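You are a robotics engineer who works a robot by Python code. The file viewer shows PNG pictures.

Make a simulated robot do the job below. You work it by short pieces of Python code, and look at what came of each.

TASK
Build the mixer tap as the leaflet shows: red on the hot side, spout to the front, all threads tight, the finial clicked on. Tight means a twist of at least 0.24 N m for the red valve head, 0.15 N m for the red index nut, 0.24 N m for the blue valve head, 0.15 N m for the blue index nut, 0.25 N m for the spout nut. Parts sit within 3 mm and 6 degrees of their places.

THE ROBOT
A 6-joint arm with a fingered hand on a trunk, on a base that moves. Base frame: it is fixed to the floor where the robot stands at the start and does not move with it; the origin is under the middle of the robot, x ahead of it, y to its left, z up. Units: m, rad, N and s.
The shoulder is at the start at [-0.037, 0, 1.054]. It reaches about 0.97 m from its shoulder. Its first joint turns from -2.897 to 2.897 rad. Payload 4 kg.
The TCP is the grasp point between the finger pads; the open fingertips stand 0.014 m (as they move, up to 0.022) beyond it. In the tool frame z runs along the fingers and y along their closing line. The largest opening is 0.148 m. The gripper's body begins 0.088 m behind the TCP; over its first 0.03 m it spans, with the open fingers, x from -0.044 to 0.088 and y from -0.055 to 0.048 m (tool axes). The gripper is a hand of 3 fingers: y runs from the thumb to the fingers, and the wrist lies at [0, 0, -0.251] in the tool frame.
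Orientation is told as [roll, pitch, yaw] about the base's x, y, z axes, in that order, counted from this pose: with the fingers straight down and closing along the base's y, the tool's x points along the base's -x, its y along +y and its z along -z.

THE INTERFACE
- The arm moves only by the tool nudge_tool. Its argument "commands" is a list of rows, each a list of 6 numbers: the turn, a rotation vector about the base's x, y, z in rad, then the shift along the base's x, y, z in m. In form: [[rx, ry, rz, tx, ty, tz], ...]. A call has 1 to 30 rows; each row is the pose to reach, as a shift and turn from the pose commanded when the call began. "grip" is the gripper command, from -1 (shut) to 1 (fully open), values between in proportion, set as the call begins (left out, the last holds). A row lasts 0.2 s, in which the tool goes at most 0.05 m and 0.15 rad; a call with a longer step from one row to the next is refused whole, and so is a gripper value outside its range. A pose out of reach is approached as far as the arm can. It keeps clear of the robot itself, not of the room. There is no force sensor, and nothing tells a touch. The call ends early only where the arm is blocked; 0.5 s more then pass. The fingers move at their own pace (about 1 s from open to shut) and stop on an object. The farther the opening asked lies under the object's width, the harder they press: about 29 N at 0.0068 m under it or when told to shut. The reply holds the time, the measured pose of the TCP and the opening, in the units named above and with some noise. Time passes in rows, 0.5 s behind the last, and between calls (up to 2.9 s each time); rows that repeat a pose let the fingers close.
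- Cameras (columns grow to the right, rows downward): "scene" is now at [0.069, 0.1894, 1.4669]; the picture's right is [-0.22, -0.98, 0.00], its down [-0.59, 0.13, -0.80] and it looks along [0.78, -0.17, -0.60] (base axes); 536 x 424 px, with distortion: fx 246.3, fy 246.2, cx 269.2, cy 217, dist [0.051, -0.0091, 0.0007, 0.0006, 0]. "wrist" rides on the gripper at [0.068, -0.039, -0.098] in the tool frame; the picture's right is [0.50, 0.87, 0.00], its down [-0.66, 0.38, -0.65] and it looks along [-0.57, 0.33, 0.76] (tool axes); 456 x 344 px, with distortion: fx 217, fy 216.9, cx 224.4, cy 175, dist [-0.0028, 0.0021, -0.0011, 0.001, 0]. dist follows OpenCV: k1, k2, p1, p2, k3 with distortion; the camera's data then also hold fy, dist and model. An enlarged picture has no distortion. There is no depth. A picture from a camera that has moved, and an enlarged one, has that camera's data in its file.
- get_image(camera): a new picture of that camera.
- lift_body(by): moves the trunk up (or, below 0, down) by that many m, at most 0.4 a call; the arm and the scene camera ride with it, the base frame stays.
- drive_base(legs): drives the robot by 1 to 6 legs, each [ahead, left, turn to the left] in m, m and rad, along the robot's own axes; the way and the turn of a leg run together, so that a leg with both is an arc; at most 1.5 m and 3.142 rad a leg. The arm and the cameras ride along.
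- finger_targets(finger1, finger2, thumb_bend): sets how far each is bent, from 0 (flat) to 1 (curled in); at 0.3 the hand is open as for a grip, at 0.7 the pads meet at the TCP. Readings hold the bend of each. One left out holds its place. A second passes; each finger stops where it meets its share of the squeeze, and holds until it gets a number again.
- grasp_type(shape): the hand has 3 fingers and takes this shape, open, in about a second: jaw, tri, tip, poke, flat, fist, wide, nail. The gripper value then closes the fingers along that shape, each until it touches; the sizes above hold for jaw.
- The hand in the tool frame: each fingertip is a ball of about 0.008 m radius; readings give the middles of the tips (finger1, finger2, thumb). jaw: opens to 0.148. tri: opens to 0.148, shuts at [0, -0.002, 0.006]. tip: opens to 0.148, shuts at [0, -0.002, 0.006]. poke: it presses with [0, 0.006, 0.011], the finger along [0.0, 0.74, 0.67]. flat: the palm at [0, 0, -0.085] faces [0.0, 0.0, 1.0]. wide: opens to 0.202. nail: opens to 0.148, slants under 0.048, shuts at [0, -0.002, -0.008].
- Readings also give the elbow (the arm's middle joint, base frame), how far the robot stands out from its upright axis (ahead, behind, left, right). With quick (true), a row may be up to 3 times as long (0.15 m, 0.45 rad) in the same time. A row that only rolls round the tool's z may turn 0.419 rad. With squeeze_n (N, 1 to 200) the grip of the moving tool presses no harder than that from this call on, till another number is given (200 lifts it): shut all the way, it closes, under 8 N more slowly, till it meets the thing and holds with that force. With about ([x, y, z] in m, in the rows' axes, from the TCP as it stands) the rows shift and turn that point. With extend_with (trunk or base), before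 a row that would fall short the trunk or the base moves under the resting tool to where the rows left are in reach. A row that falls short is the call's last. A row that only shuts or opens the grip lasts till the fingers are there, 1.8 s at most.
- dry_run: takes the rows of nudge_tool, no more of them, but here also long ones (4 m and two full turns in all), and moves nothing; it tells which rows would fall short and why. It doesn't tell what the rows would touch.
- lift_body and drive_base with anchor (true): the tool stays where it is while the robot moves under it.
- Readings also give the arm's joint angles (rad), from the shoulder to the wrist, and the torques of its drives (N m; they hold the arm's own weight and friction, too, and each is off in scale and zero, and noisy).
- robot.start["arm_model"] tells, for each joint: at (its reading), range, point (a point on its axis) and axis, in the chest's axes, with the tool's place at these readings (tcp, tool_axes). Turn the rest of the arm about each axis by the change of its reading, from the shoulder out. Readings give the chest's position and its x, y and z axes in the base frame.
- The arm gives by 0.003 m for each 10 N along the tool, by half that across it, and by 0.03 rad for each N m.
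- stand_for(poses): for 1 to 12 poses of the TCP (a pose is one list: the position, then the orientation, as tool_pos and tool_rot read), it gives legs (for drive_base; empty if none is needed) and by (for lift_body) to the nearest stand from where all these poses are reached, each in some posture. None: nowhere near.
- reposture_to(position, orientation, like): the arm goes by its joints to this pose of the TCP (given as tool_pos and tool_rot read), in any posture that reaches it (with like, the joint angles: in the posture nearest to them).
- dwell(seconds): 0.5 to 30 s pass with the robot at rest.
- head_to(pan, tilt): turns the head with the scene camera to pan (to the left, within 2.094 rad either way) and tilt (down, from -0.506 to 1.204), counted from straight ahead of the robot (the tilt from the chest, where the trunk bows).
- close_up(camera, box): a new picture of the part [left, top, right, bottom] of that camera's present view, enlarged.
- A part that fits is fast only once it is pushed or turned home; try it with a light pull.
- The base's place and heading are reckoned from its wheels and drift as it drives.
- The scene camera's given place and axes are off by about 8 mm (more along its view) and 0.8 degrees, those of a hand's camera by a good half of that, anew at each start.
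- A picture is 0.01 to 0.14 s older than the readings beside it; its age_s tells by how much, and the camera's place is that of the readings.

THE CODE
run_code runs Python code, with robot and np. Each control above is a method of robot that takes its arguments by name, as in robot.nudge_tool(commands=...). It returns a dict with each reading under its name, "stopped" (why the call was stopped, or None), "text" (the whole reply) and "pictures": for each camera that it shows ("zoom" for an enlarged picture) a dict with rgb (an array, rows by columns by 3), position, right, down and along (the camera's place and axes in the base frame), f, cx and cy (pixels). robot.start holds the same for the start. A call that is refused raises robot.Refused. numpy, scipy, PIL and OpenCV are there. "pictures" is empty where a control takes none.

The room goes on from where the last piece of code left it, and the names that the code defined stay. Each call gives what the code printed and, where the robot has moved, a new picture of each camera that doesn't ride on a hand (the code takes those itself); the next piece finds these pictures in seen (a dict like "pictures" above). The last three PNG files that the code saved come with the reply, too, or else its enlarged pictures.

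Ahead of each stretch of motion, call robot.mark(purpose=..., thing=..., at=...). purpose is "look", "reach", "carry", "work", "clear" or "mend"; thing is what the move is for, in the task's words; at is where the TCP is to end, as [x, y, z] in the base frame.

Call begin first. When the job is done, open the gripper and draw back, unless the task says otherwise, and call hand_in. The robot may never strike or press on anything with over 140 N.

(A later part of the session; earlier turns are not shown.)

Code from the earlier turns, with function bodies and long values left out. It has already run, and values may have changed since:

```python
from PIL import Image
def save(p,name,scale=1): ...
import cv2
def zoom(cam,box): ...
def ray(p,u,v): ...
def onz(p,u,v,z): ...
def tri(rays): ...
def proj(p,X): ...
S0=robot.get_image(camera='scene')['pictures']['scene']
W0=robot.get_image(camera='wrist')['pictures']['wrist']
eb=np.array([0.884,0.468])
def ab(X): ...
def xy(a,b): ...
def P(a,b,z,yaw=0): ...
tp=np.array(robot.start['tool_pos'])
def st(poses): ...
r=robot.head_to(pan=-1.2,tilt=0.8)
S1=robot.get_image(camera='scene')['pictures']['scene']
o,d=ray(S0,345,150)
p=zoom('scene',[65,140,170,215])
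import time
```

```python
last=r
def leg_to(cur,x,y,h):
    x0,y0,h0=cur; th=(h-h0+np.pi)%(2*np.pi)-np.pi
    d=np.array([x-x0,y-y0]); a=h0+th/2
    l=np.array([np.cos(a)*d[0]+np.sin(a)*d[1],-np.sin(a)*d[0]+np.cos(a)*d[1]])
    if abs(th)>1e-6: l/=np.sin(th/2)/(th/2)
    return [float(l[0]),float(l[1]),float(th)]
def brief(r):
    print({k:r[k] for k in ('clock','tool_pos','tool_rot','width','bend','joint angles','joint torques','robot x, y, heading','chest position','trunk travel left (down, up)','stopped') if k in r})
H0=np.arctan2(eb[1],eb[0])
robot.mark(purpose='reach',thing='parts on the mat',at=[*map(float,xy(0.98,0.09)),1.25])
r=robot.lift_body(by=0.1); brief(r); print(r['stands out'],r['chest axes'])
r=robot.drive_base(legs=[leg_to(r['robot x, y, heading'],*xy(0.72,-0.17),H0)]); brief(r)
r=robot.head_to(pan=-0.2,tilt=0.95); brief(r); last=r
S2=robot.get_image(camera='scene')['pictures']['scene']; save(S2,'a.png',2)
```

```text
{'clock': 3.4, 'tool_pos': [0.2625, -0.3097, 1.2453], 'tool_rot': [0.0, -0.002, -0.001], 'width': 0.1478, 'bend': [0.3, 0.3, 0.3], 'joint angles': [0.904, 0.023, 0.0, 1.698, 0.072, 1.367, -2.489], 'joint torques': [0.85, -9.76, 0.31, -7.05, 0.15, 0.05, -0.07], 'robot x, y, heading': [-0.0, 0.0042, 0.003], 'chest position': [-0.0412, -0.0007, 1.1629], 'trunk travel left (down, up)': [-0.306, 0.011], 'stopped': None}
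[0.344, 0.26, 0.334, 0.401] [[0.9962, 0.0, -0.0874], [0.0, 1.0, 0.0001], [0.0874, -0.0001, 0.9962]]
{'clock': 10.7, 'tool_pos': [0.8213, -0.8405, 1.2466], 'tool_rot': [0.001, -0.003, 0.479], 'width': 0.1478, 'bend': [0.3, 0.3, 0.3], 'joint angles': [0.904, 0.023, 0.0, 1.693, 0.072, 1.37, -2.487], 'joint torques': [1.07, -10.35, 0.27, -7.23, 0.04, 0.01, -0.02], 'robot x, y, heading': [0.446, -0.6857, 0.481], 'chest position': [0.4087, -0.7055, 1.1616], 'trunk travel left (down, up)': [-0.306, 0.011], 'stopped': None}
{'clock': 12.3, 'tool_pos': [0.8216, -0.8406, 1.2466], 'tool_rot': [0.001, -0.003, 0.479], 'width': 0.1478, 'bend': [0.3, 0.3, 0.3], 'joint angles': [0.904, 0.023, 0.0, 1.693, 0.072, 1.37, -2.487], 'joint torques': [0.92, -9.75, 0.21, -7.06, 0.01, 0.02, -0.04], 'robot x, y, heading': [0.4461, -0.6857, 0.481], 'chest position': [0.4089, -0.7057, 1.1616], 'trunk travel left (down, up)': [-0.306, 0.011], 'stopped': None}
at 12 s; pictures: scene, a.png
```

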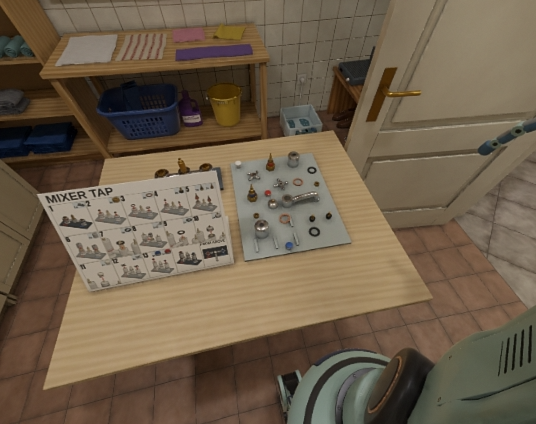

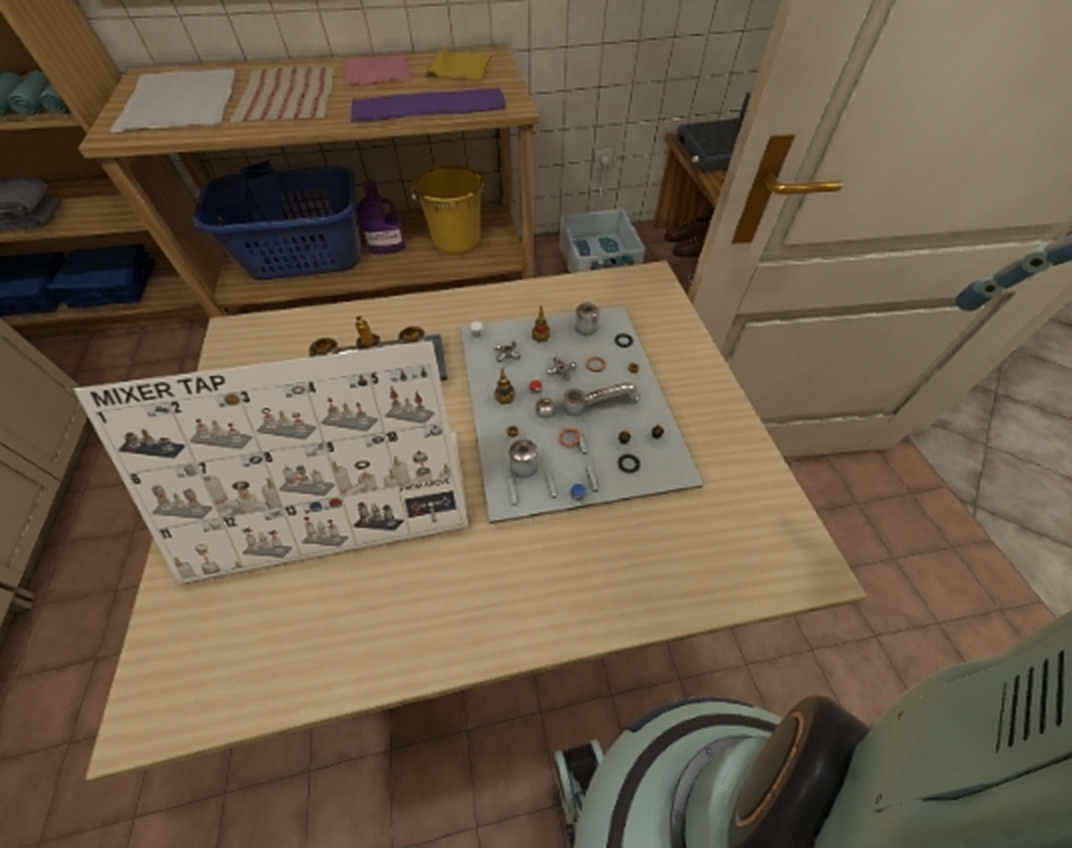

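```python
ZA=zoom('scene',[225,143,335,215]); save(ZA,'a.png',2)
ZB=zoom('scene',[238,190,348,262]); save(ZB,'b.png',2)
ZC=zoom('scene',[145,140,245,210]); save(ZC,'c.png',2)
W2=robot.get_image(camera='wrist')['pictures']['wrist']
print({k:v for k,v in S2.items() if k!='rgb'})
```

```text
{'position': array([ 0.3979, -0.4923,  1.5449]), 'right': array([ 0.2734, -0.9619,  0.    ]), 'down': array([-0.7826, -0.2224, -0.5814]), 'along': array([ 0.5592,  0.1589, -0.8136]), 'f': 246.3, 'cx': 269.2, 'cy': 217.0, 'fy': 246.2, 'dist': array([ 0.051 , -0.0091,  0.0007,  0.0006,  0.    ]), 'model': 'radial', 'age_s': 0.082}
at 12 s; pictures: a.png, b.png, c.png
```

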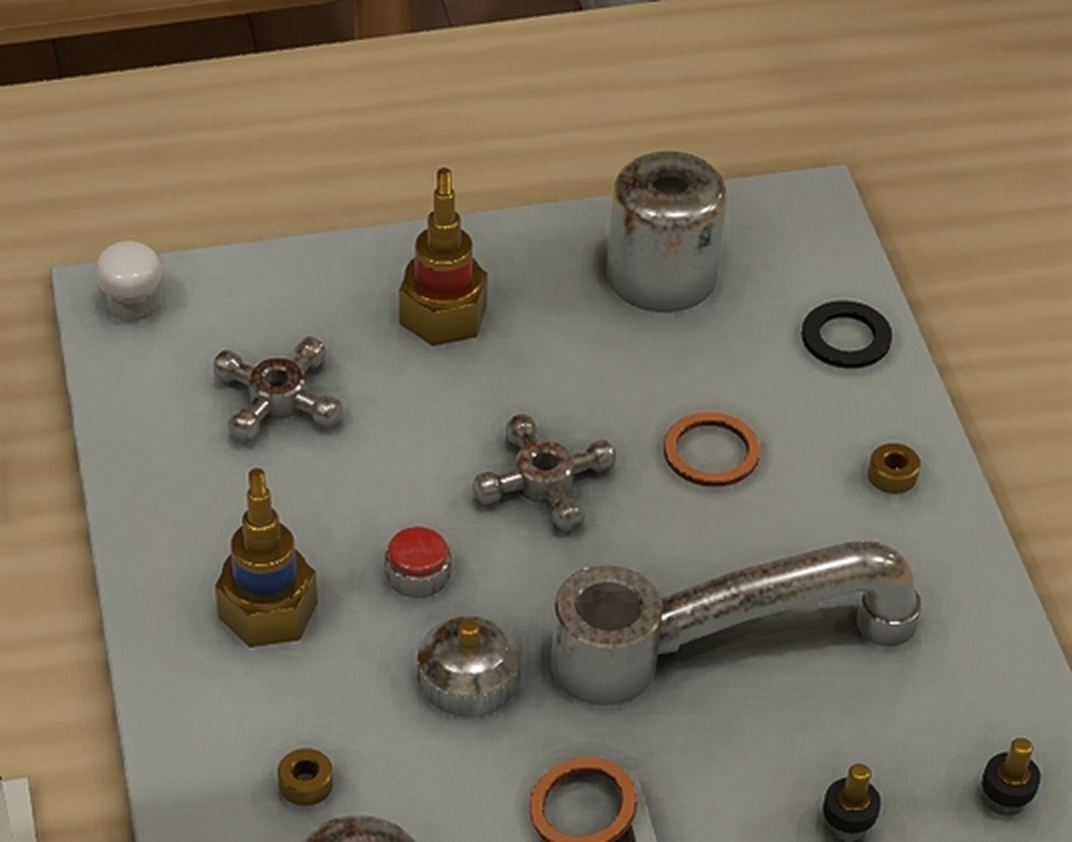

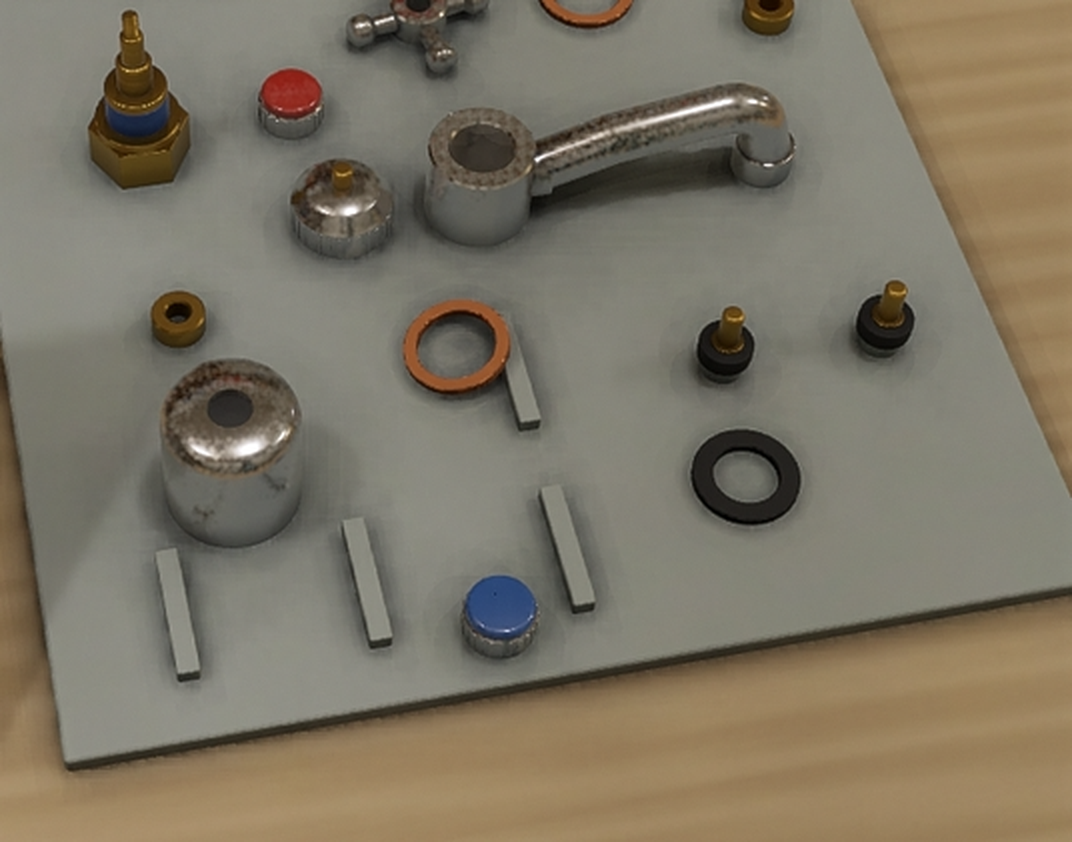

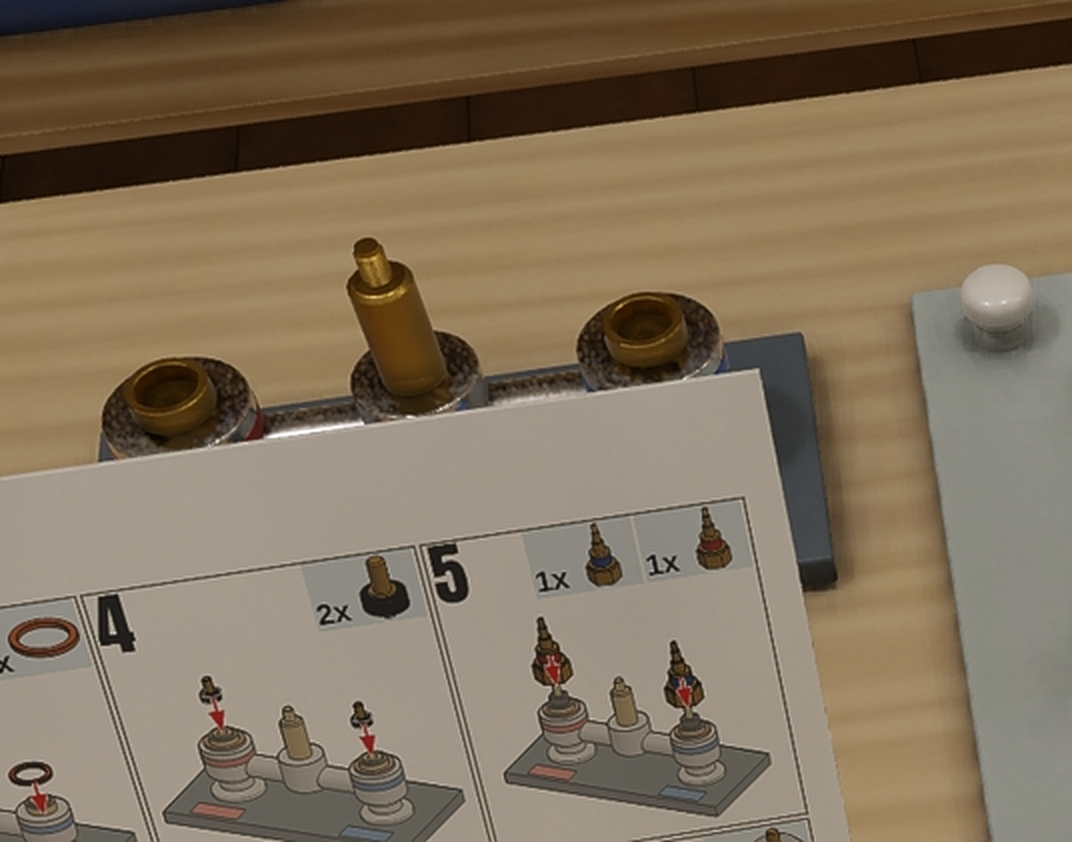

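```python
for n,(u,v) in dict(near=(86,779),right=(866,597),far=(666,261),left=(209,318),m1=(490,521),m2=(702,485)).items():
    X=onz(S2,u/2,v/2,0.812); print(n,X,ab(X))
Z0=0.816
parts0={}
for n,(p,u,v,z) in dict(finial=(ZA,129,272,.018),redhead=(ZA,444,175,.075),bluehead=(ZA,256,475,.075),shroudB=(ZA,671,183,.055),oringB=(ZA,846,333,.003),crossB=(ZA,278,377,.012),crossA=(ZA,545,461,.012),washB=(ZA,712,448,.002),seatB=(ZA,895,461,.009),rednut=(ZA,417,549,.014),spoutnut=(ZA,469,628,.035),spouthub=(ZA,609,603,.035),spouttip=(ZA,888,620,.002),seatA=(ZB,178,313,.009),washA=(ZB,457,345,.005),jumpA=(ZB,726,345,.014),jumpB=(ZB,885,320,.014),oringA=(ZB,746,475,.003),shroudA=(ZB,230,408,.055),bluenut=(ZB,500,604,.014),red=(ZC,168,388,.09),blue=(ZC,643,319,.09),post=(ZC,368,246,.14)).items():
    X=onz(p,u/2,v/2,Z0+z); parts0[n]=X; 
    d=(X-p['position'])@p['along']
    print(n,ab(X),'mm/px',round(d/p['f']/2*1000,3), 'dist far',round(np.linalg.norm(ab(X)-[0.6,1.10]),3))
```

```text
near [0.2742 0.0284 0.812 ] [0.0023 0.0159]
right [ 0.7523 -0.885   0.812 ] [1.0335 0.0111]
far [ 1.4796 -0.5048  0.812 ] [1.0379 0.832 ]
left [1.003  0.4143 0.812 ] [0.0023 0.8409]
m1 [ 0.7135 -0.3211  0.812 ] [0.5168 0.2407]
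m2 [ 0.8753 -0.6444  0.812 ] [0.8784 0.2325]
finial [0.5565 0.6734] mm/px 0.429 dist far 0.429
redhead [0.6874 0.6403] mm/px 0.409 dist far 0.468
bluehead [0.5845 0.4922] mm/px 0.368 dist far 0.608
shroudB [0.7847 0.6387] mm/px 0.42 dist far 0.497
oringB [0.853  0.5882] mm/px 0.429 dist far 0.571
crossB [0.6089 0.6039] mm/px 0.417 dist far 0.496
crossA [0.7067 0.5342] mm/px 0.406 dist far 0.576
washB [0.7786 0.536 ] mm/px 0.413 dist far 0.592
seatB [0.847  0.5072] mm/px 0.408 dist far 0.642
rednut [0.6458 0.497 ] mm/px 0.393 dist far 0.605
spoutnut [0.6531 0.4367] mm/px 0.372 dist far 0.665
spouthub [0.7071 0.4376] mm/px 0.375 dist far 0.671
spouttip [0.8206 0.4329] mm/px 0.391 dist far 0.703
seatA [0.5839 0.4037] mm/px 0.369 dist far 0.697
washA [0.6821 0.3708] mm/px 0.368 dist far 0.734
jumpA [0.7757 0.3444] mm/px 0.363 dist far 0.776
jumpB [0.8361 0.343 ] mm/px 0.366 dist far 0.793
oringA [0.7691 0.2959] mm/px 0.355 dist far 0.822
shroudA [0.5899 0.3278] mm/px 0.336 dist far 0.772
bluenut [0.6681 0.2578] mm/px 0.337 dist far 0.845
red [0.2731 0.6079] mm/px 0.337 dist far 0.591
blue [0.4319 0.6084] mm/px 0.345 dist far 0.519
post [0.3535 0.6048] mm/px 0.325 dist far 0.553
at 12 s; pictures: none, as the robot has not moved
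```

```python
def st(poses):
    r=robot.stand_for(poses=poses)
    L=r['legs']
    if L is None: return None
    x,y,h=last['robot x, y, heading']
    for l in L:
        if abs(l[2])<1e-6: dx,dy=l[0],l[1]
        else:
            s,c=np.sin(l[2])/l[2],(1-np.cos(l[2]))/l[2]; dx,dy=l[0]*s-l[1]*c,l[0]*c+l[1]*s
        x+=dx*np.cos(h)-dy*np.sin(h); y+=dx*np.sin(h)+dy*np.cos(h); h+=l[2]
    return L,r['by'],ab([x,y]),round(h-H0,3)
for yw in (H0,H0+1.6):
  for pts in ([(.6,.7,.83)],[(.6,.7,.83),(.6,.5,.83)],[(.6,.7,.83),(.65,.44,.83)],[(.6,.7,.83),(.6,.40,.83)],[(.6,.7,.83),(.68,.37,.83)],[(.6,.7,.83),(.8,.343,.83)],[(.7,.53,.83)],[(.7,.56,.83)],[(.7,.59,.83)],[(.7,.61,.83)],[(.43,.608,.95)]):
    print(pts,st([P(*q,yw) for q in pts]))
```

```text
[(0.6, 0.7, 0.83)] None
[(0.6, 0.7, 0.83), (0.6, 0.5, 0.83)] None
[(0.6, 0.7, 0.83), (0.65, 0.44, 0.83)] None
[(0.6, 0.7, 0.83), (0.6, 0.4, 0.83)] None
[(0.6, 0.7, 0.83), (0.68, 0.37, 0.83)] None
[(0.6, 0.7, 0.83), (0.8, 0.343, 0.83)] None
[(0.7, 0.53, 0.83)] ([[0.6, -0.6, 0.0]], 0.0, array([1.3177, 0.4303]), np.float64(-0.006))
[(0.7, 0.56, 0.83)] ([[0.6, -0.6, 0.0]], 0.0, array([1.3177, 0.4303]), np.float64(-0.006))
[(0.7, 0.59, 0.83)] ([[0.6, -0.6, 0.0]], 0.0, array([1.3177, 0.4303]), np.float64(-0.006))
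[(0.7, 0.61, 0.83)] ([[0.6, -0.6, 0.0]], 0.0, array([1.3177, 0.4303]), np.float64(-0.006))
[(0.43, 0.608, 0.95)] None
[(0.6, 0.7, 0.83)] None
[(0.6, 0.7, 0.83), (0.6, 0.5, 0.83)] None
[(0.6, 0.7, 0.83), (0.65, 0.44, 0.83)] None
[(0.6, 0.7, 0.83), (0.6, 0.4, 0.83)] None
[(0.6, 0.7, 0.83), (0.68, 0.37, 0.83)] None
[(0.6, 0.7, 0.83), (0.8, 0.343, 0.83)] None
[(0.7, 0.53, 0.83)] ([[0.6, -0.6, 0.0]], 0.0, array([1.3177, 0.4303]), np.float64(-0.006))
[(0.7, 0.56, 0.83)] ([[0.6, -0.6, 0.0]], 0.0, array([1.3177, 0.4303]), np.float64(-0.006))
[(0.7, 0.59, 0.83)] ([[0.6, -0.6, 0.0]], 0.0, array([1.3177, 0.4303]), np.float64(-0.006))
[(0.7, 0.61, 0.83)] ([[0.6, -0.6, 0.0]], 0.0, array([1.3177, 0.4303]), np.float64(-0.006))
[(0.43, 0.608, 0.95)] None
at 12 s; pictures: scene
```

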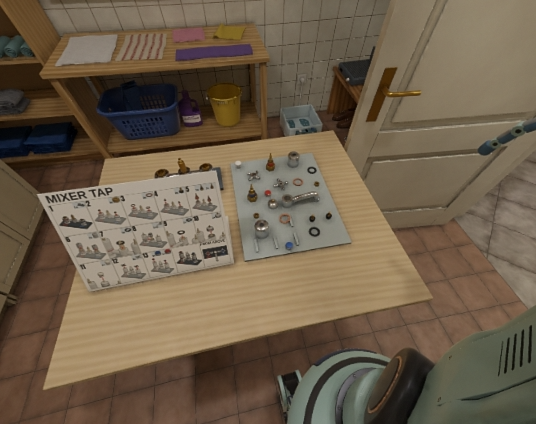

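```python
from scipy.spatial.transform import Rotation as Rot
from scipy.optimize import least_squares
from PIL import ImageDraw
R0=np.diag([-1.,1,-1])
def Rof(rpy): return Rot.from_euler('xyz',rpy).as_matrix()@R0
def pose(r): return np.array(r['tool_pos'],float),Rof(r['tool_rot'])
r=robot.get_image(camera='wrist'); print([k for k in r.keys()])
W2=r['pictures']['wrist']
p,R=pose(last)
Cn_t=R.T@(W2['position']-p); Cn_R=R.T@np.stack([W2['right'],W2['down'],W2['along']],1)
print(Cn_t,Cn_R)
p0,R0_=pose(robot.start); print(R0_.T@(W0['position']-p0),R0_.T@np.stack([W0['right'],W0['down'],W0['along']],1))
def sphere_outline(pic,C,rad,n=60):
    d=C-pic['position']; L=np.linalg.norm(d); d/=L
    u=np.cross(d,[0.3,0.5,0.8]);u/=np.linalg.norm(u);v=np.cross(d,u)
    t=np.linspace(0,2*np.pi,n); s=rad/L
    return proj(pic,pic['position']+L*(np.sqrt(1-s*s)*d+s*(np.outer(np.cos(t),u)+np.outer(np.sin(t),v))))
def overlay(pic,curves,name,scale=2,rot=False,pts=None):
    im=Image.fromarray(np.asarray(pic['rgb']).astype(np.uint8)); im=im.resize((int(im.width*scale),int(im.height*scale)),Image.BICUBIC)
    d=ImageDraw.Draw(im); cols=['red','lime','yellow','cyan','magenta','white']
    for i,c in enumerate(curves):
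        for q in (np.asarray(c)+0.5)*scale-0.5: d.rectangle([q[0]-0.5,q[1]-0.5,q[0]+0.5,q[1]+0.5],fill=cols[i%6])
    if rot: im=im.rotate(180)
    im.save(name)
overlay(W2,[sphere_outline(W2,p+R@np.array(t),0.008) for t in last['fingertips']],'a.png')
Z=zoom('wrist',[10,50,120,180]); overlay(Z,[sphere_outline(Z,p+R@np.array(t),0.008) for t in last['fingertips']],'b.png')
Z=zoom('wrist',[185,210,265,290]); overlay(Z,[sphere_outline(Z,p+R@np.array(t),0.008) for t in last['fingertips']],'c.png')
```

```text
['stopped', 'text', 'taken', 'pictures']
[ 0.0677 -0.0405 -0.0974] [[ 0.4991 -0.657  -0.5651]
 [ 0.8665  0.3784  0.3254]
 [ 0.0001 -0.6522  0.7581]]
[ 0.0664 -0.0419 -0.0966] [[ 0.5006 -0.6542 -0.5669]
 [ 0.8656  0.3785  0.3277]
 [ 0.0002 -0.6548  0.7558]]
at 12 s; pictures: a.png, b.png, c.png
```

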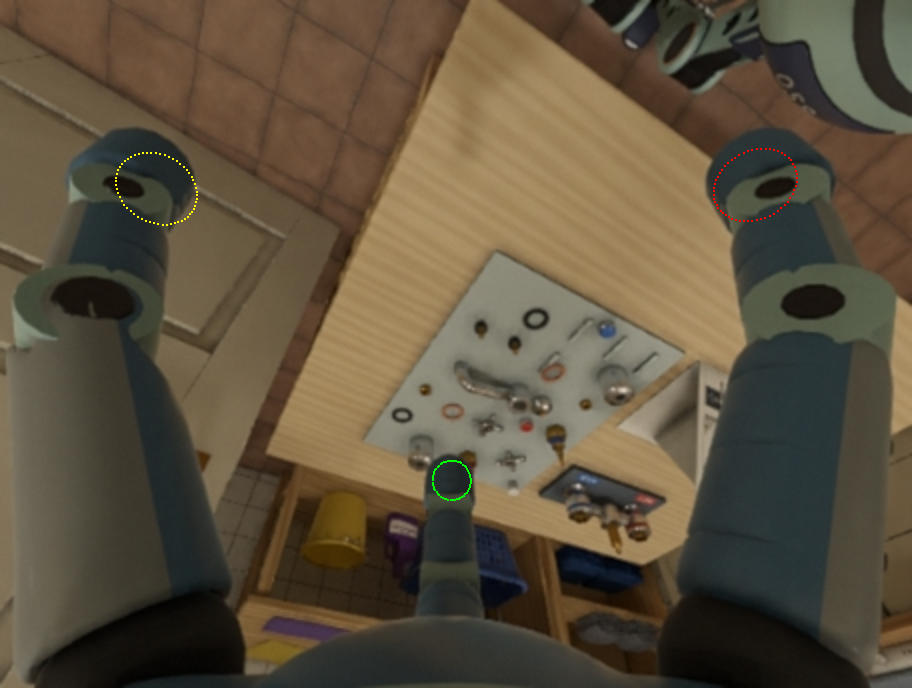

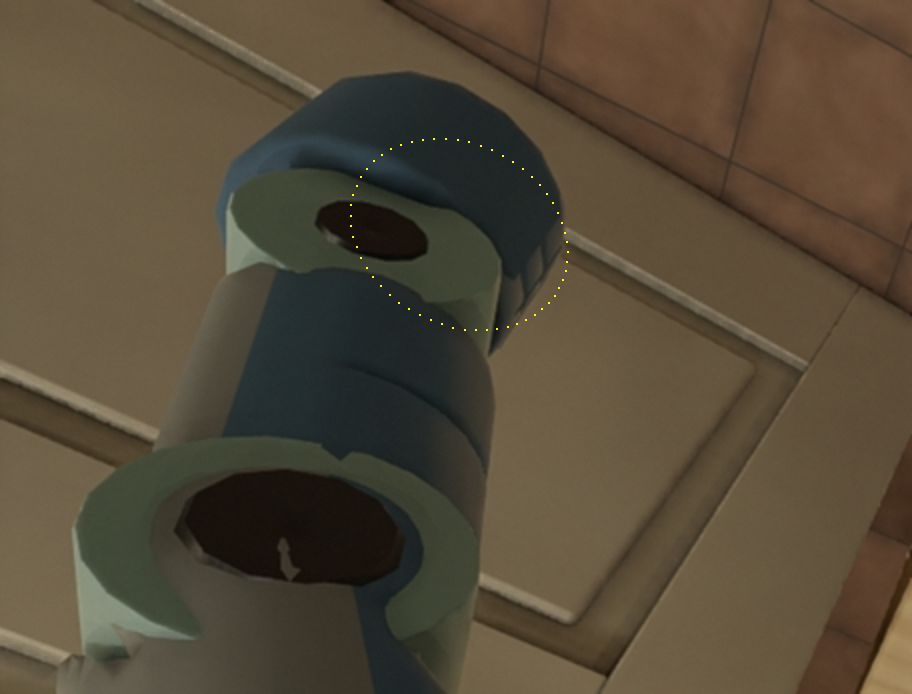

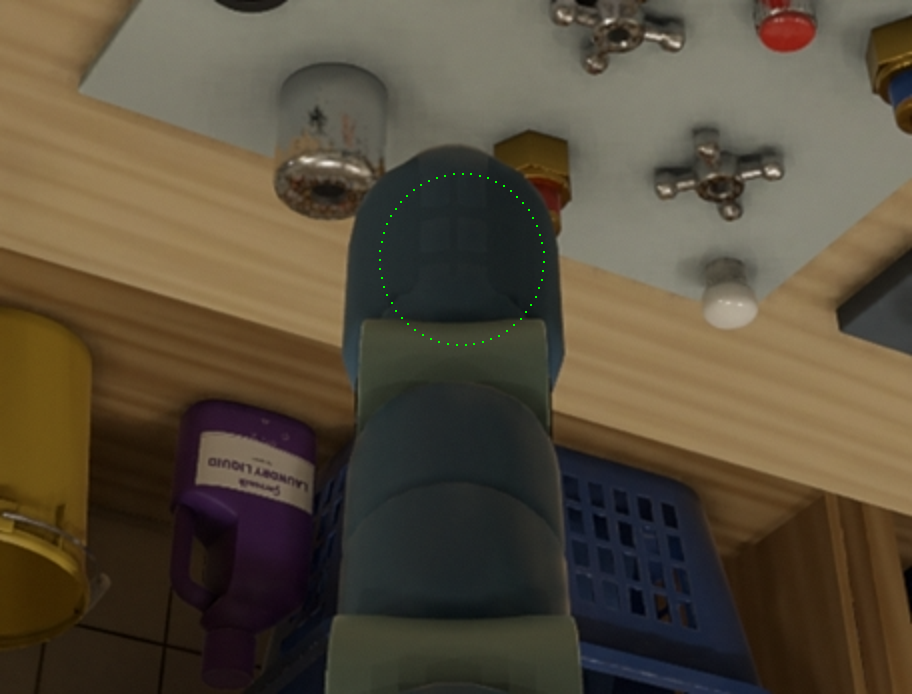

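```python
for i in range(4):
    w=robot.get_image(camera='wrist')['pictures']['wrist']; print(w['position'],w['right'],w['along'],w['age_s'])
print(last['tool_pos'],last['tool_rot'],type(last['tool_pos'][0]))
print(W0['position'],robot.start['pictures'].keys())
print(np.asarray(W2['position']).tolist())
d=robot.dry_run(commands=[[0,0,0,0,0,0]]); print(d)
```

```text
[ 0.78   -0.908   1.3438] [-0.8423  0.5389 -0.0007] [ 0.3532  0.551  -0.7561] 0.07
[ 0.78   -0.908   1.3438] [-0.8423  0.5389 -0.0007] [ 0.3532  0.551  -0.7561] 0.07
[ 0.78   -0.908   1.3438] [-0.8423  0.5389 -0.0007] [ 0.3532  0.551  -0.7561] 0.07
[ 0.78   -0.908   1.3438] [-0.8423  0.5389 -0.0007] [ 0.3532  0.551  -0.7561] 0.07
[0.8216, -0.8406, 1.2466] [0.001, -0.003, 0.479] <class 'float'>
[ 0.1967 -0.3509  1.2434] dict_keys(['scene', 'wrist'])
[0.78, -0.908, 1.3438]
{'stopped': None, 'text': 'every row is in reach\nfingertips at the last pose, as now bent (base frame): [[0.74, -0.837, 1.24], [0.866, -0.771, 1.24], [0.86, -0.913, 1.24]]', 'every row is in reach': '', 'fingertips at the last pose, as now bent (base frame)': [[0.74, -0.837, 1.24], [0.866, -0.771, 1.24], [0.86, -0.913, 1.24]], 'pictures': {}}
at 12 s; pictures: scene
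```

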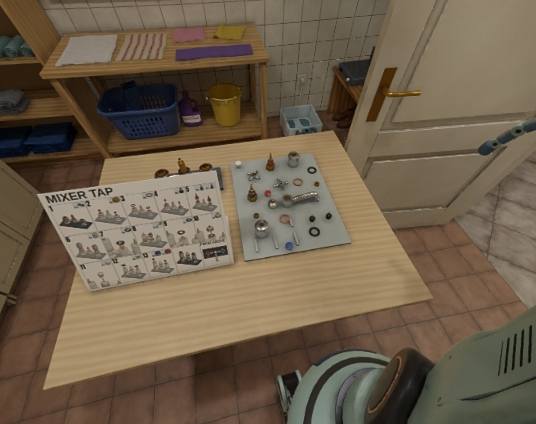

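```python
class S: pass
G=S(); G.last=last; G.log=[]; G.grip=1.0
G.cp,G.cR=pose(last)
def Rz(y): return Rot.from_euler('z',y).as_matrix()
def yaw_of(R): M=R@R0; return np.arctan2(M[1,0],M[0,0])
def gw(w): return float(np.clip(2*w/0.148-1,-1,1))
def note(r):
    G.last=r; G.log.append({k:v for k,v in r.items() if k not in('pictures','text')})
    if r.get('stopped'): print('STOPPED:',r['stopped']); G.cp,G.cR=pose(r)
    return r
def sync(): G.cp,G.cR=pose(G.last)
def plan(p0,way,dyaw=0.0,tilt=np.zeros(3),yaw_seg=None,blend=0.03,wmax=0.14,vend=0.006,acc=0.012,vstart=0.008):
    """way: list of (point, cap m/row). returns list of (dp, frac of turn)"""
    pts=[np.array(p0,float)]+[np.array(w[0],float) for w in way]; caps=[w[1] for w in way]; n=len(way)
    if yaw_seg is None: yaw_seg=list(range(n))
    Ls=np.array([np.linalg.norm(pts[i+1]-pts[i]) for i in range(n)])+1e-6
    wt=np.array([Ls[i] if i in yaw_seg else 0 for i in range(n)]); fr=np.r_[0,np.cumsum(wt)/wt.sum()]
    Q=[np.r_[pts[i],fr[i]] for i in range(n+1)]
    D=[];C=[]
    cur=Q[0]
    for i in range(n):
        if i<n-1:
            b=min(blend,Ls[i]*0.5,Ls[i+1]*0.5); A=Q[i+1]+(Q[i]-Q[i+1])*b/Ls[i]; B=Q[i+1]+(Q[i+2]-Q[i+1])*b/Ls[i+1]
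            for t in np.linspace(0,1,120,endpoint=False): D.append(cur+(A-cur)*t); C.append(caps[i])
            for t in np.linspace(0,1,60,endpoint=False): D.append((1-t)**2*A+2*t*(1-t)*Q[i+1]+t*t*B); C.append(caps[i]*(1-t)+caps[i+1]*t)
            cur=B
        else:
            for t in np.linspace(0,1,120): D.append(cur+(Q[n]-cur)*t); C.append(caps[i])
    D=np.array(D);C=np.array(C); ang=np.hypot(dyaw,np.linalg.norm(tilt))
    dl=np.linalg.norm(np.diff(D[:,:3],axis=0),axis=1); da=np.abs(np.diff(D[:,3]))*ang
    ds=np.maximum(np.maximum(dl,da*0.045/wmax),1e-9)
    v=np.minimum(0.045,C[1:]*ds/np.maximum(dl,1e-12))
    v[0]=min(v[0],vstart)
    for i in range(1,len(v)): v[i]=min(v[i],np.sqrt(v[i-1]**2+2*acc*ds[i]))
    v[-1]=min(v[-1],vend)
    for i in range(len(v)-2,-1,-1): v[i]=min(v[i],np.sqrt(v[i+1]**2+2*acc*ds[i]))
    T=np.r_[0,np.cumsum(ds/v)]; N=max(1,int(np.ceil(T[-1]-1e-6)))
    ts=np.linspace(0,T[-1],N+1)[1:]
    return np.stack([np.interp(ts,T,D[:,k]) for k in range(4)],1)
def send(P_,R_,grip=None,**kw):
    """absolute commanded poses"""
    for s in range(0,len(P_),30):
        rows=[[*map(float,Rot.from_matrix(R@G.cR.T).as_rotvec()),*map(float,p-G.cp)] for p,R in zip(P_[s:s+30],R_[s:s+30])]
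        k=dict(kw)
        if grip is not None and s==0: k['grip']=grip; G.grip=grip
        r=robot.nudge_tool(commands=rows,**k)
        G.cp,G.cR=np.array(P_[s:s+30][-1]),np.array(R_[s:s+30][-1]); note(r)
        if r.get('stopped'): break
    return r
def go(way,yaw=None,dyaw=None,width=None,grip=None,hold=0,level=True,dry=False,kw={},**pk):
    y0=yaw_of(G.cR)
    if dyaw is None: dyaw=0.0 if yaw is None else (yaw-y0+np.pi)%(2*np.pi)-np.pi
    tilt=Rot.from_matrix(Rz(y0)@R0@G.cR.T).as_rotvec() if level else np.zeros(3)
    D=plan(G.cp,way,dyaw,tilt,**pk)
    P_=[d[:3] for d in D]; R_=[Rz(dyaw*d[3])@Rot.from_rotvec(tilt*d[3]).as_matrix()@G.cR for d in D]
    P_+=[P_[-1]]*hold; R_+=[R_[-1]]*hold
    if dry:
        rows=[[*map(float,Rot.from_matrix(R@G.cR.T).as_rotvec()),*map(float,p-G.cp)] for p,R in zip(P_,R_)][:30]
        print(len(P_),robot.dry_run(commands=rows)['text'].split('\n')[0]); return
    if width is not None: grip=gw(width)
    return send(P_,R_,grip,**kw)
def X3(a,b,z): return np.r_[xy(a,b),z]
def gam2yaw(g): return np.radians(g)+H0-np.pi/2-np.radians(210)
def st_():
    r=G.last; p,R=pose(r)
    print('t',r['clock'],'ab',ab(p),'z',p[2],'err mm',(p-G.cp)*1000,'rot err',Rot.from_matrix(R@G.cR.T).as_rotvec(),'w',r['width'],'bend',r['bend'],'q',r['joint angles'],'tq',r['joint torques'])
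def mark(purpose,thing,at): robot.mark(purpose=purpose,thing=thing,at=[float(v) for v in at])
tgt=np.r_[parts0['shroudA'][:2],0.97]
mark('reach','shroud',np.r_[tgt[:2],0.855])
r=note(robot.drive_base(legs=[leg_to(G.last['robot x, y, heading'],*xy(0.80,-0.122),H0)])); brief(r); sync()
print(ab(r['robot x, y, heading']))
go([(X3(0.66,0.29,1.05),0.045),(tgt+[0,0,0.0],0.03)],width=0.075,dry=True)
```

```text
{'clock': 14.1, 'tool_pos': [0.9042, -0.8953, 1.2461], 'tool_rot': [0.0, -0.003, 0.486], 'width': 0.1478, 'bend': [0.3, 0.3, 0.3], 'joint angles': [0.904, 0.023, 0.0, 1.693, 0.072, 1.37, -2.487], 'joint torques': [1.11, -9.7, -0.17, -7.1, -0.02, 0.07, -0.01], 'robot x, y, heading': [0.5264, -0.7439, 0.485], 'chest position': [0.4899, -0.7633, 1.1611], 'trunk travel left (down, up)': [-0.306, 0.011], 'stopped': None}
[ 0.8031 -0.1225]
18 every row is in reach
at 14 s; pictures: scene
```

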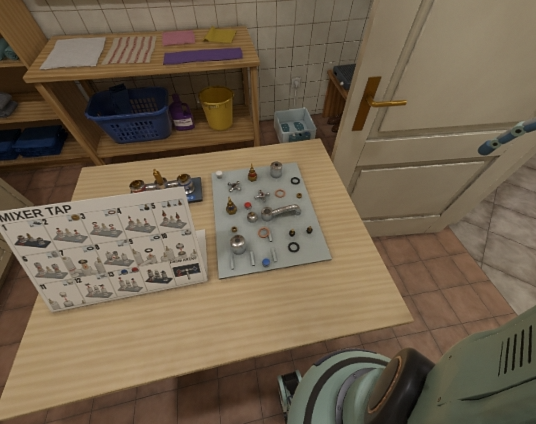

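```python
G.views=[]
def zoom_at(X,rad,cam='wrist',base=None,minw=76):
    b=base if base is not None else robot.get_image(camera=cam)['pictures'][cam]
    H,W=b['rgb'].shape[:2]
    d=(np.array(X)-b['position'])@b['along']
    if d<0.02: return None
    u,v=proj(b,X)[0]
    rr=max(minw/2,rad/d*b['f']*np.linalg.norm(np.array(X)-b['position'])/d*W/H); hh=rr*H/W
    if not(0<u<W and 0<v<H): return None
    rr=min(rr,W/2-1); hh=min(hh,H/2-1)
    u=np.clip(u,rr,W-rr); v=np.clip(v,hh,H-hh)
    return zoom(cam,[int(round(u-rr)),int(round(v-hh)),int(round(u+rr)),int(round(v+hh))])
feat={k:parts0[k].copy() for k in('oringA','oringB','washB','washA','bluenut','rednut')}
def snap(names=None):
    b=robot.get_image(camera='wrist')['pictures']['wrist']
    v=dict(full=b,r=G.log[-1],cmd=(G.cp.copy(),G.cR.copy()),z={})
    for k in (names or feat):
        z=zoom_at(feat[k],0.032,base=b)
        if z is not None: v['z'][k]=z
    G.views.append(v); return v
def sheet(pics,name,cols=3,rot=False):
    pics=list(pics); h=max(p['rgb'].shape[0] for p in pics); w=max(p['rgb'].shape[1] for p in pics)
    rows=(len(pics)+cols-1)//cols; im=Image.new('RGB',(w*min(cols,len(pics)),h*rows))
    for i,p in enumerate(pics):
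        a=Image.fromarray(np.asarray(p['rgb']).astype(np.uint8))
        im.paste(a.rotate(180) if rot else a,((i%cols)*w,(i//cols)*h))
    im.save(name)
v0=snap()
go([(X3(0.70,0.27,1.05),0.045),(X3(0.60,0.322,0.97),0.03)],width=0.075,blend=0.08); st_(); print(G.last['fingertips'])
v=snap(); save(v['full'],'a.png',2); sheet(v['z'].values(),'b.png'); print(v['z'].keys())
```

```text
t 18.1 ab [0.5992 0.322 ] z 0.9694 err mm [-0.648  0.904 -0.6  ] rot err [-0.0013 -0.0018 -0.    ] w 0.0745 bend [0.5, 0.5, 0.5] q [-0.429, 0.506, 0.0, 1.819, -0.058, 0.738, -1.101] tq [0.23, -16.88, 0.11, -5.16, 0.16, -0.06, -0.04]
[[0.0397, 0.0228, 0.006], [-0.0396, 0.0231, 0.0065], [-0.0003, -0.0445, 0.0056]]
dict_keys(['washB', 'washA', 'rednut'])
at 18 s; pictures: scene, a.png, b.png
```

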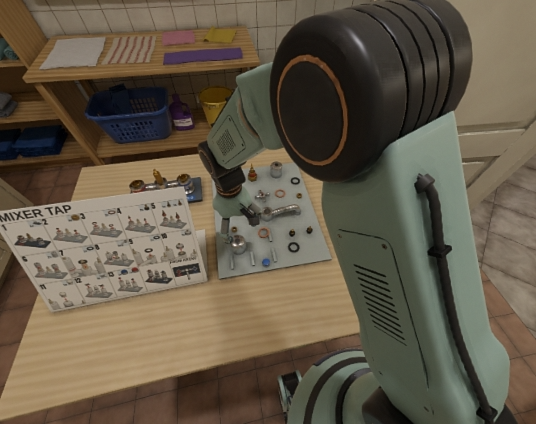

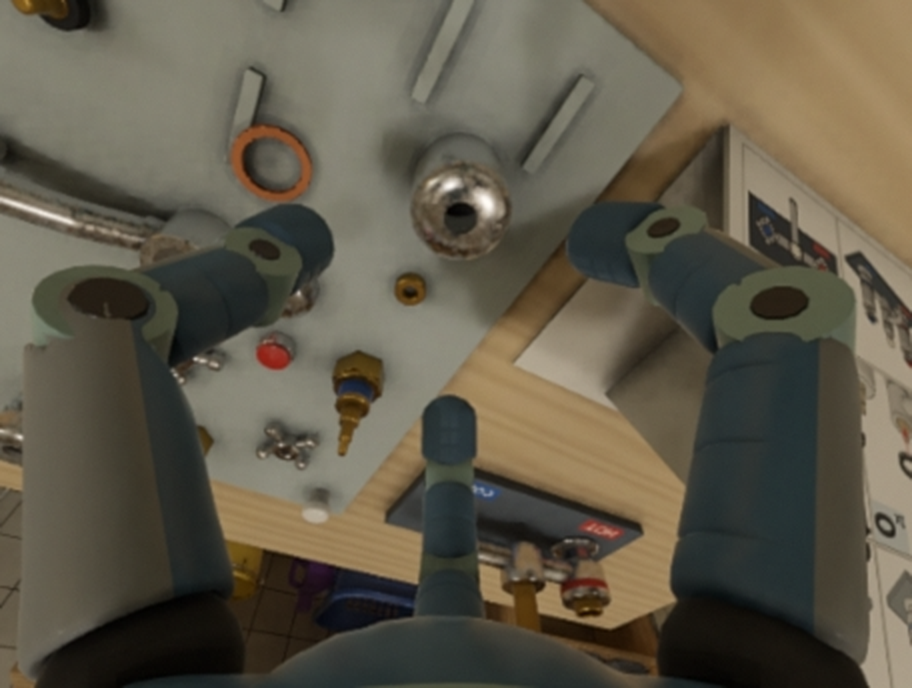

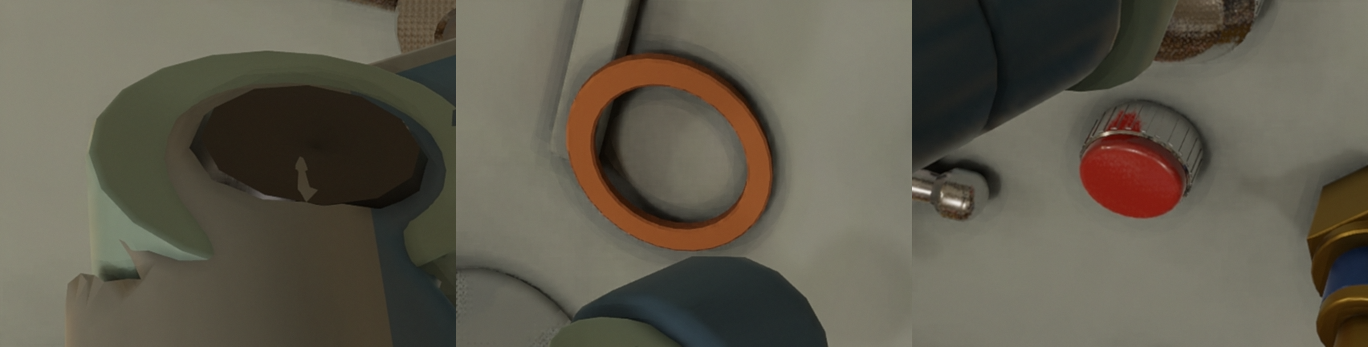

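```python
Z=zoom('scene',[185,160,285,260]); 
p,R=pose(G.last)
overlay(Z,[sphere_outline(Z,p+R@np.array(t),0.008) for t in G.last['fingertips']],'a.png')
def camrel(v):
    p,R=pose(v['r']); w=v['full']
    Rc=R.T@np.stack([w['right'],w['down'],w['along']],1)
    return R.T@(w['position']-p),Rot.from_matrix(Rc@Cn_R.T).as_rotvec()
for v in G.views: print(camrel(v))
Z=zoom_at(parts0['shroudA']-[0,0,0.025],0.05); save(Z,'b.png',2); ZS=Z
```

```text
(array([ 0.0678, -0.0396, -0.0975]), array([-0.0011,  0.0003, -0.0016]))
(array([ 0.0684, -0.0415, -0.097 ]), array([-0.0004,  0.0006, -0.0023]))
at 18 s; pictures: a.png, b.png
```

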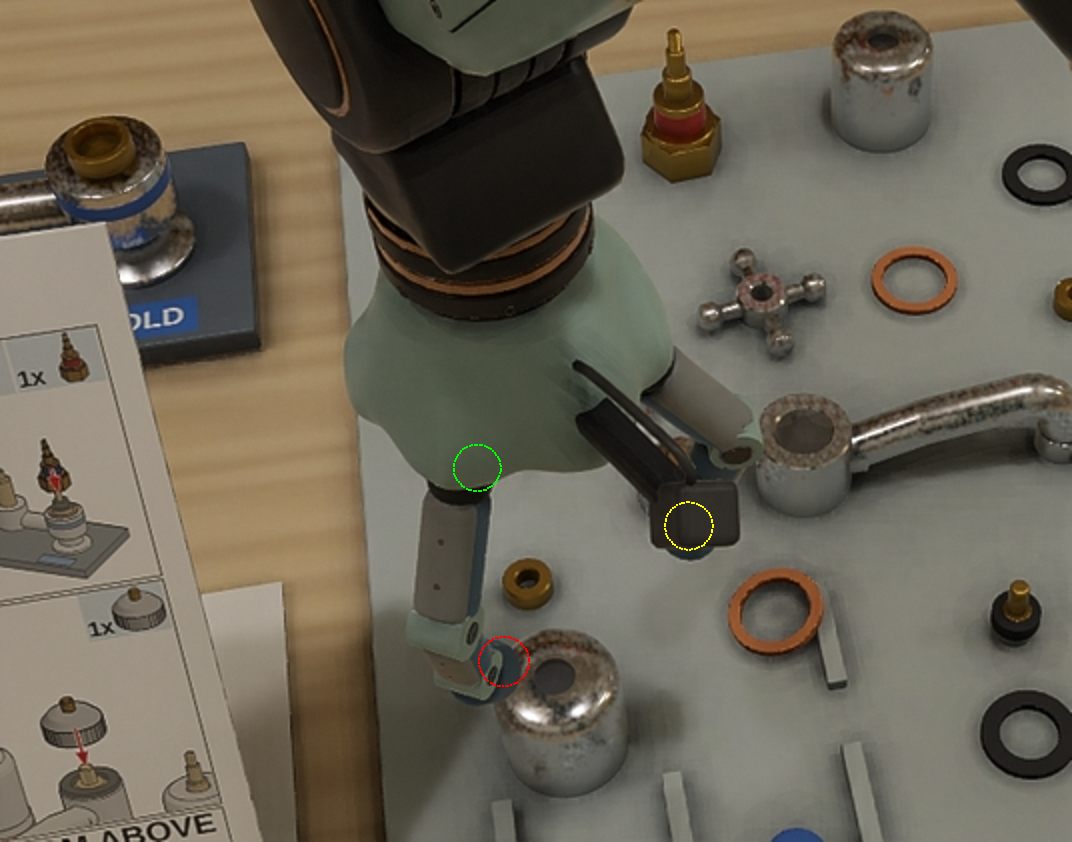

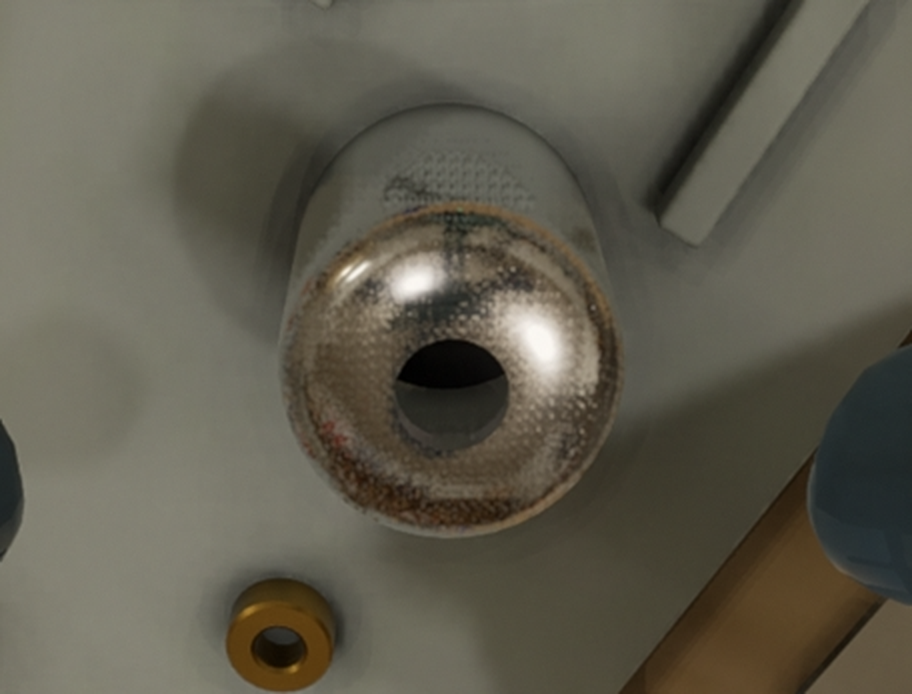

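```python
Cn=np.array([0.068,-0.03926,-0.0978])
al=np.array([-0.566,0.3268,0.7568]); al/=np.linalg.norm(al); ri=np.array([0.5,0.8660,0]); dn=np.cross(al,ri)
WT=dict(position=Cn,right=ri,down=dn,along=al,f=W2['f'],fy=W2['fy'],cx=W2['cx'],cy=W2['cy'],dist=W2['dist'])
def fplane(u,v,az=30,off=0.0095):
    o,d=ray(WT,u,v); e=np.array([np.cos(np.radians(az)),np.sin(np.radians(az)),0]); n=np.array([-e[1],e[0],0]); s=np.sign(o@n)
    t=(s*off-o@n)/(d@n); X=o+t*d; return np.array([X@e,X[2]])*1000
for n,(u,v,az) in dict(mid3=(813,301,30),dist3=(775,187,30),mid5=(780,302,30),dist5=(663,226,30),mid3t=(92,297,-90),dist3t=(123,186,-90),mid5t=(107,298,-90),dist5t=(263,249,-90)).items():
    print(n,fplane((u+.5)/2-.5,(v+.5)/2-.5,az))
w1=G.views[1]['full']
print('seatA',tri([ray(ZS,279/2,646/2),ray(W2,586/2,405/2)]), tri([ray(ZS,279/2,646/2),ray(Z:=zoom('scene',[185,160,285,260]),527/2,578/2)]))
print('shroud top',tri([ray(ZS,452/2,396/2),ray(Z,555/2,676/2)]))
```

```text
mid3 [ 67.5726 -44.3929]
dist3 [ 78.339  -13.3341]
mid5 [ 64.3078 -42.2588]
dist5 [58.6921 -9.319 ]
mid3t [ 67.5761 -43.2929]
dist3t [ 78.7979 -13.18  ]
mid5t [ 66.0348 -42.4088]
dist5t [ 51.7482 -13.0093]
seatA (array([ 0.8816, -0.3132,  0.8434]), [np.float64(0.0015792272204947194), np.float64(0.0015792272204945875)]) (array([ 0.891 , -0.3017,  0.8202]), [np.float64(0.001038615973859809), np.float64(0.001038615973859757)])
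shroud top (array([ 0.8247, -0.3458,  0.87  ]), [np.float64(0.0021003608016880097), np.float64(0.0021003608016881316)])
at 18 s; pictures: 112_zoom.png
```

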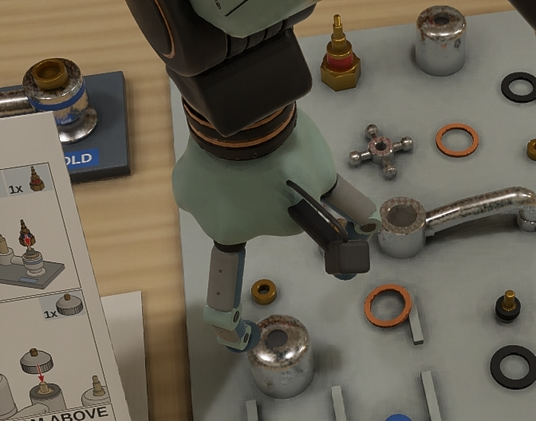

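```python
Xs=onz(ZS,452/2,396/2,0.871); print(Xs,ab(Xs))
go([(np.r_[Xs[:2],0.92],0.03),(np.r_[Xs[:2],0.858],0.02)]); st_()
v=snap(); save(v['full'],'a.png',2)
```

```text
[ 0.8238 -0.3484  0.871 ] [0.5926 0.3255]
t 19.7 ab [0.5915 0.325 ] z 0.8572 err mm [-1.0146  0.7854 -0.8   ] rot err [ 0.0014 -0.0027 -0.    ] w 0.0745 bend [0.5, 0.5, 0.5] q [-0.431, 0.737, 0.0, 1.798, -0.075, 0.527, -1.077] tq [0.08, -19.03, 0.19, -3.99, 0.0, 0.01, 0.05]
at 20 s; pictures: scene, a.png
```

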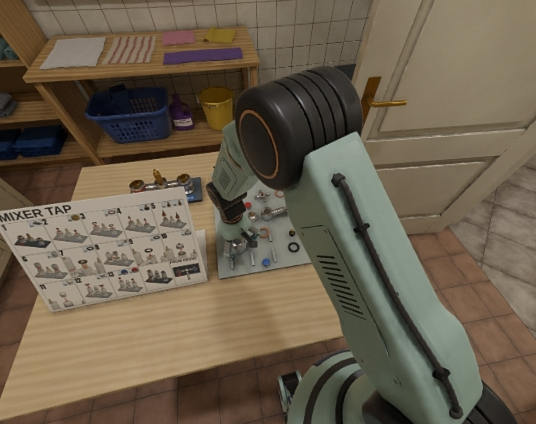

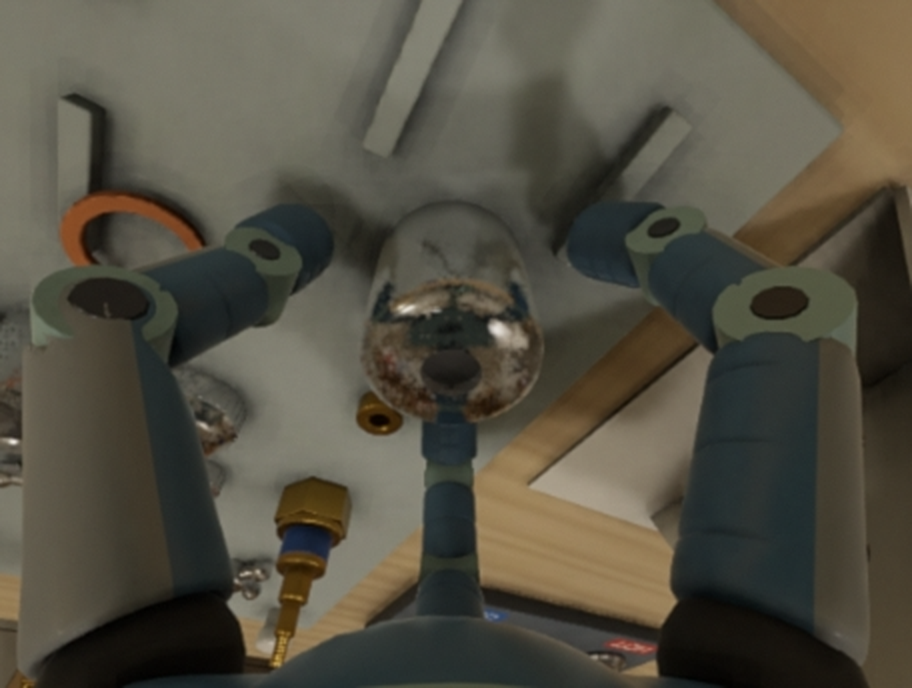

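```python
def hires(cam='wrist',k=3,region=None):
    b=robot.get_image(camera=cam)['pictures'][cam]; H,W=b['rgb'].shape[:2]
    x0,y0,x1,y1=region or (0,0,W,H)
    tw,th=W/k,H/k
    nx=int(np.ceil((x1-x0-tw)/(tw*0.94)))+1 if x1-x0>tw else 1; ny=int(np.ceil((y1-y0-th)/(th*0.94)))+1 if y1-y0>th else 1
    f=b['f']*k; cx=(b['cx']+.5-x0)*k-.5; cy=(b['cy']+.5-y0)*k-.5
    OW,OH=int((x1-x0)*k),int((y1-y0)*k); acc=np.zeros((OH,OW,3)); wt=np.zeros((OH,OW,1))
    for xx in np.linspace(x0,max(x0,x1-tw),nx):
        for yy in np.linspace(y0,max(y0,y1-th),ny):
            z=zoom(cam,[int(xx),int(yy),min(W,int(xx+tw+.99)),min(H,int(yy+th+.99))])
            s=f/z['f']; M=np.array([[s,0,cx-s*z['cx']],[0,s,cy-s*z['cy']]])
            im=np.asarray(z['rgb']).astype(np.float32); h,w=im.shape[:2]
            m=np.minimum.outer(np.minimum(np.arange(h)+.2,h-.8-np.arange(h)),np.minimum(np.arange(w)+.2,w-.8-np.arange(w))).clip(0,12).astype(np.float32)
            mm=cv2.warpAffine(m,M,(OW,OH))[...,None]
            acc+=cv2.warpAffine(im,M,(OW,OH),flags=cv2.INTER_CUBIC,borderMode=cv2.BORDER_REPLICATE)*mm; wt+=mm
    out=dict(b); out.pop('dist',None); out.pop('fy',None); out.update(rgb=(acc/np.maximum(wt,1e-6)).clip(0,255).astype(np.uint8),f=f,cx=cx,cy=cy)
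    return out
t=time.time(); G.views[-1]['hi']=hires(k=3); print(time.time()-t)
save(G.views[-1]['hi'],'a.png')
def grip(width=None,g=None,sq=None,rows=1):
    kw={} if sq is None else dict(squeeze_n=sq)
    return send([G.cp]*rows,[G.cR]*rows,gw(width) if g is None else g,**kw)
mark('carry','shroud',X3(0.99,0.51,0.855))
grip(g=-1,sq=15); st_(); print(G.last['fingertips'])
v=snap(); save(v['full'],'b.png',2)
```

```text
12.602928638458252
t 21.4 ab [0.5918 0.3245] z 0.8571 err mm [-1.3146  0.2854 -0.9   ] rot err [ 0.0014 -0.0027 -0.    ] w 0.0435 bend [0.58, 0.6, 0.58] q [-0.431, 0.737, 0.0, 1.798, -0.075, 0.527, -1.077] tq [-0.29, -18.83, 0.15, -4.47, 0.0, -0.02, 0.01]
[[0.0259, 0.0166, 0.0064], [-0.0239, 0.0139, 0.0059], [-0.0006, -0.0289, 0.0064]]
at 21 s; pictures: scene, a.png, b.png
```

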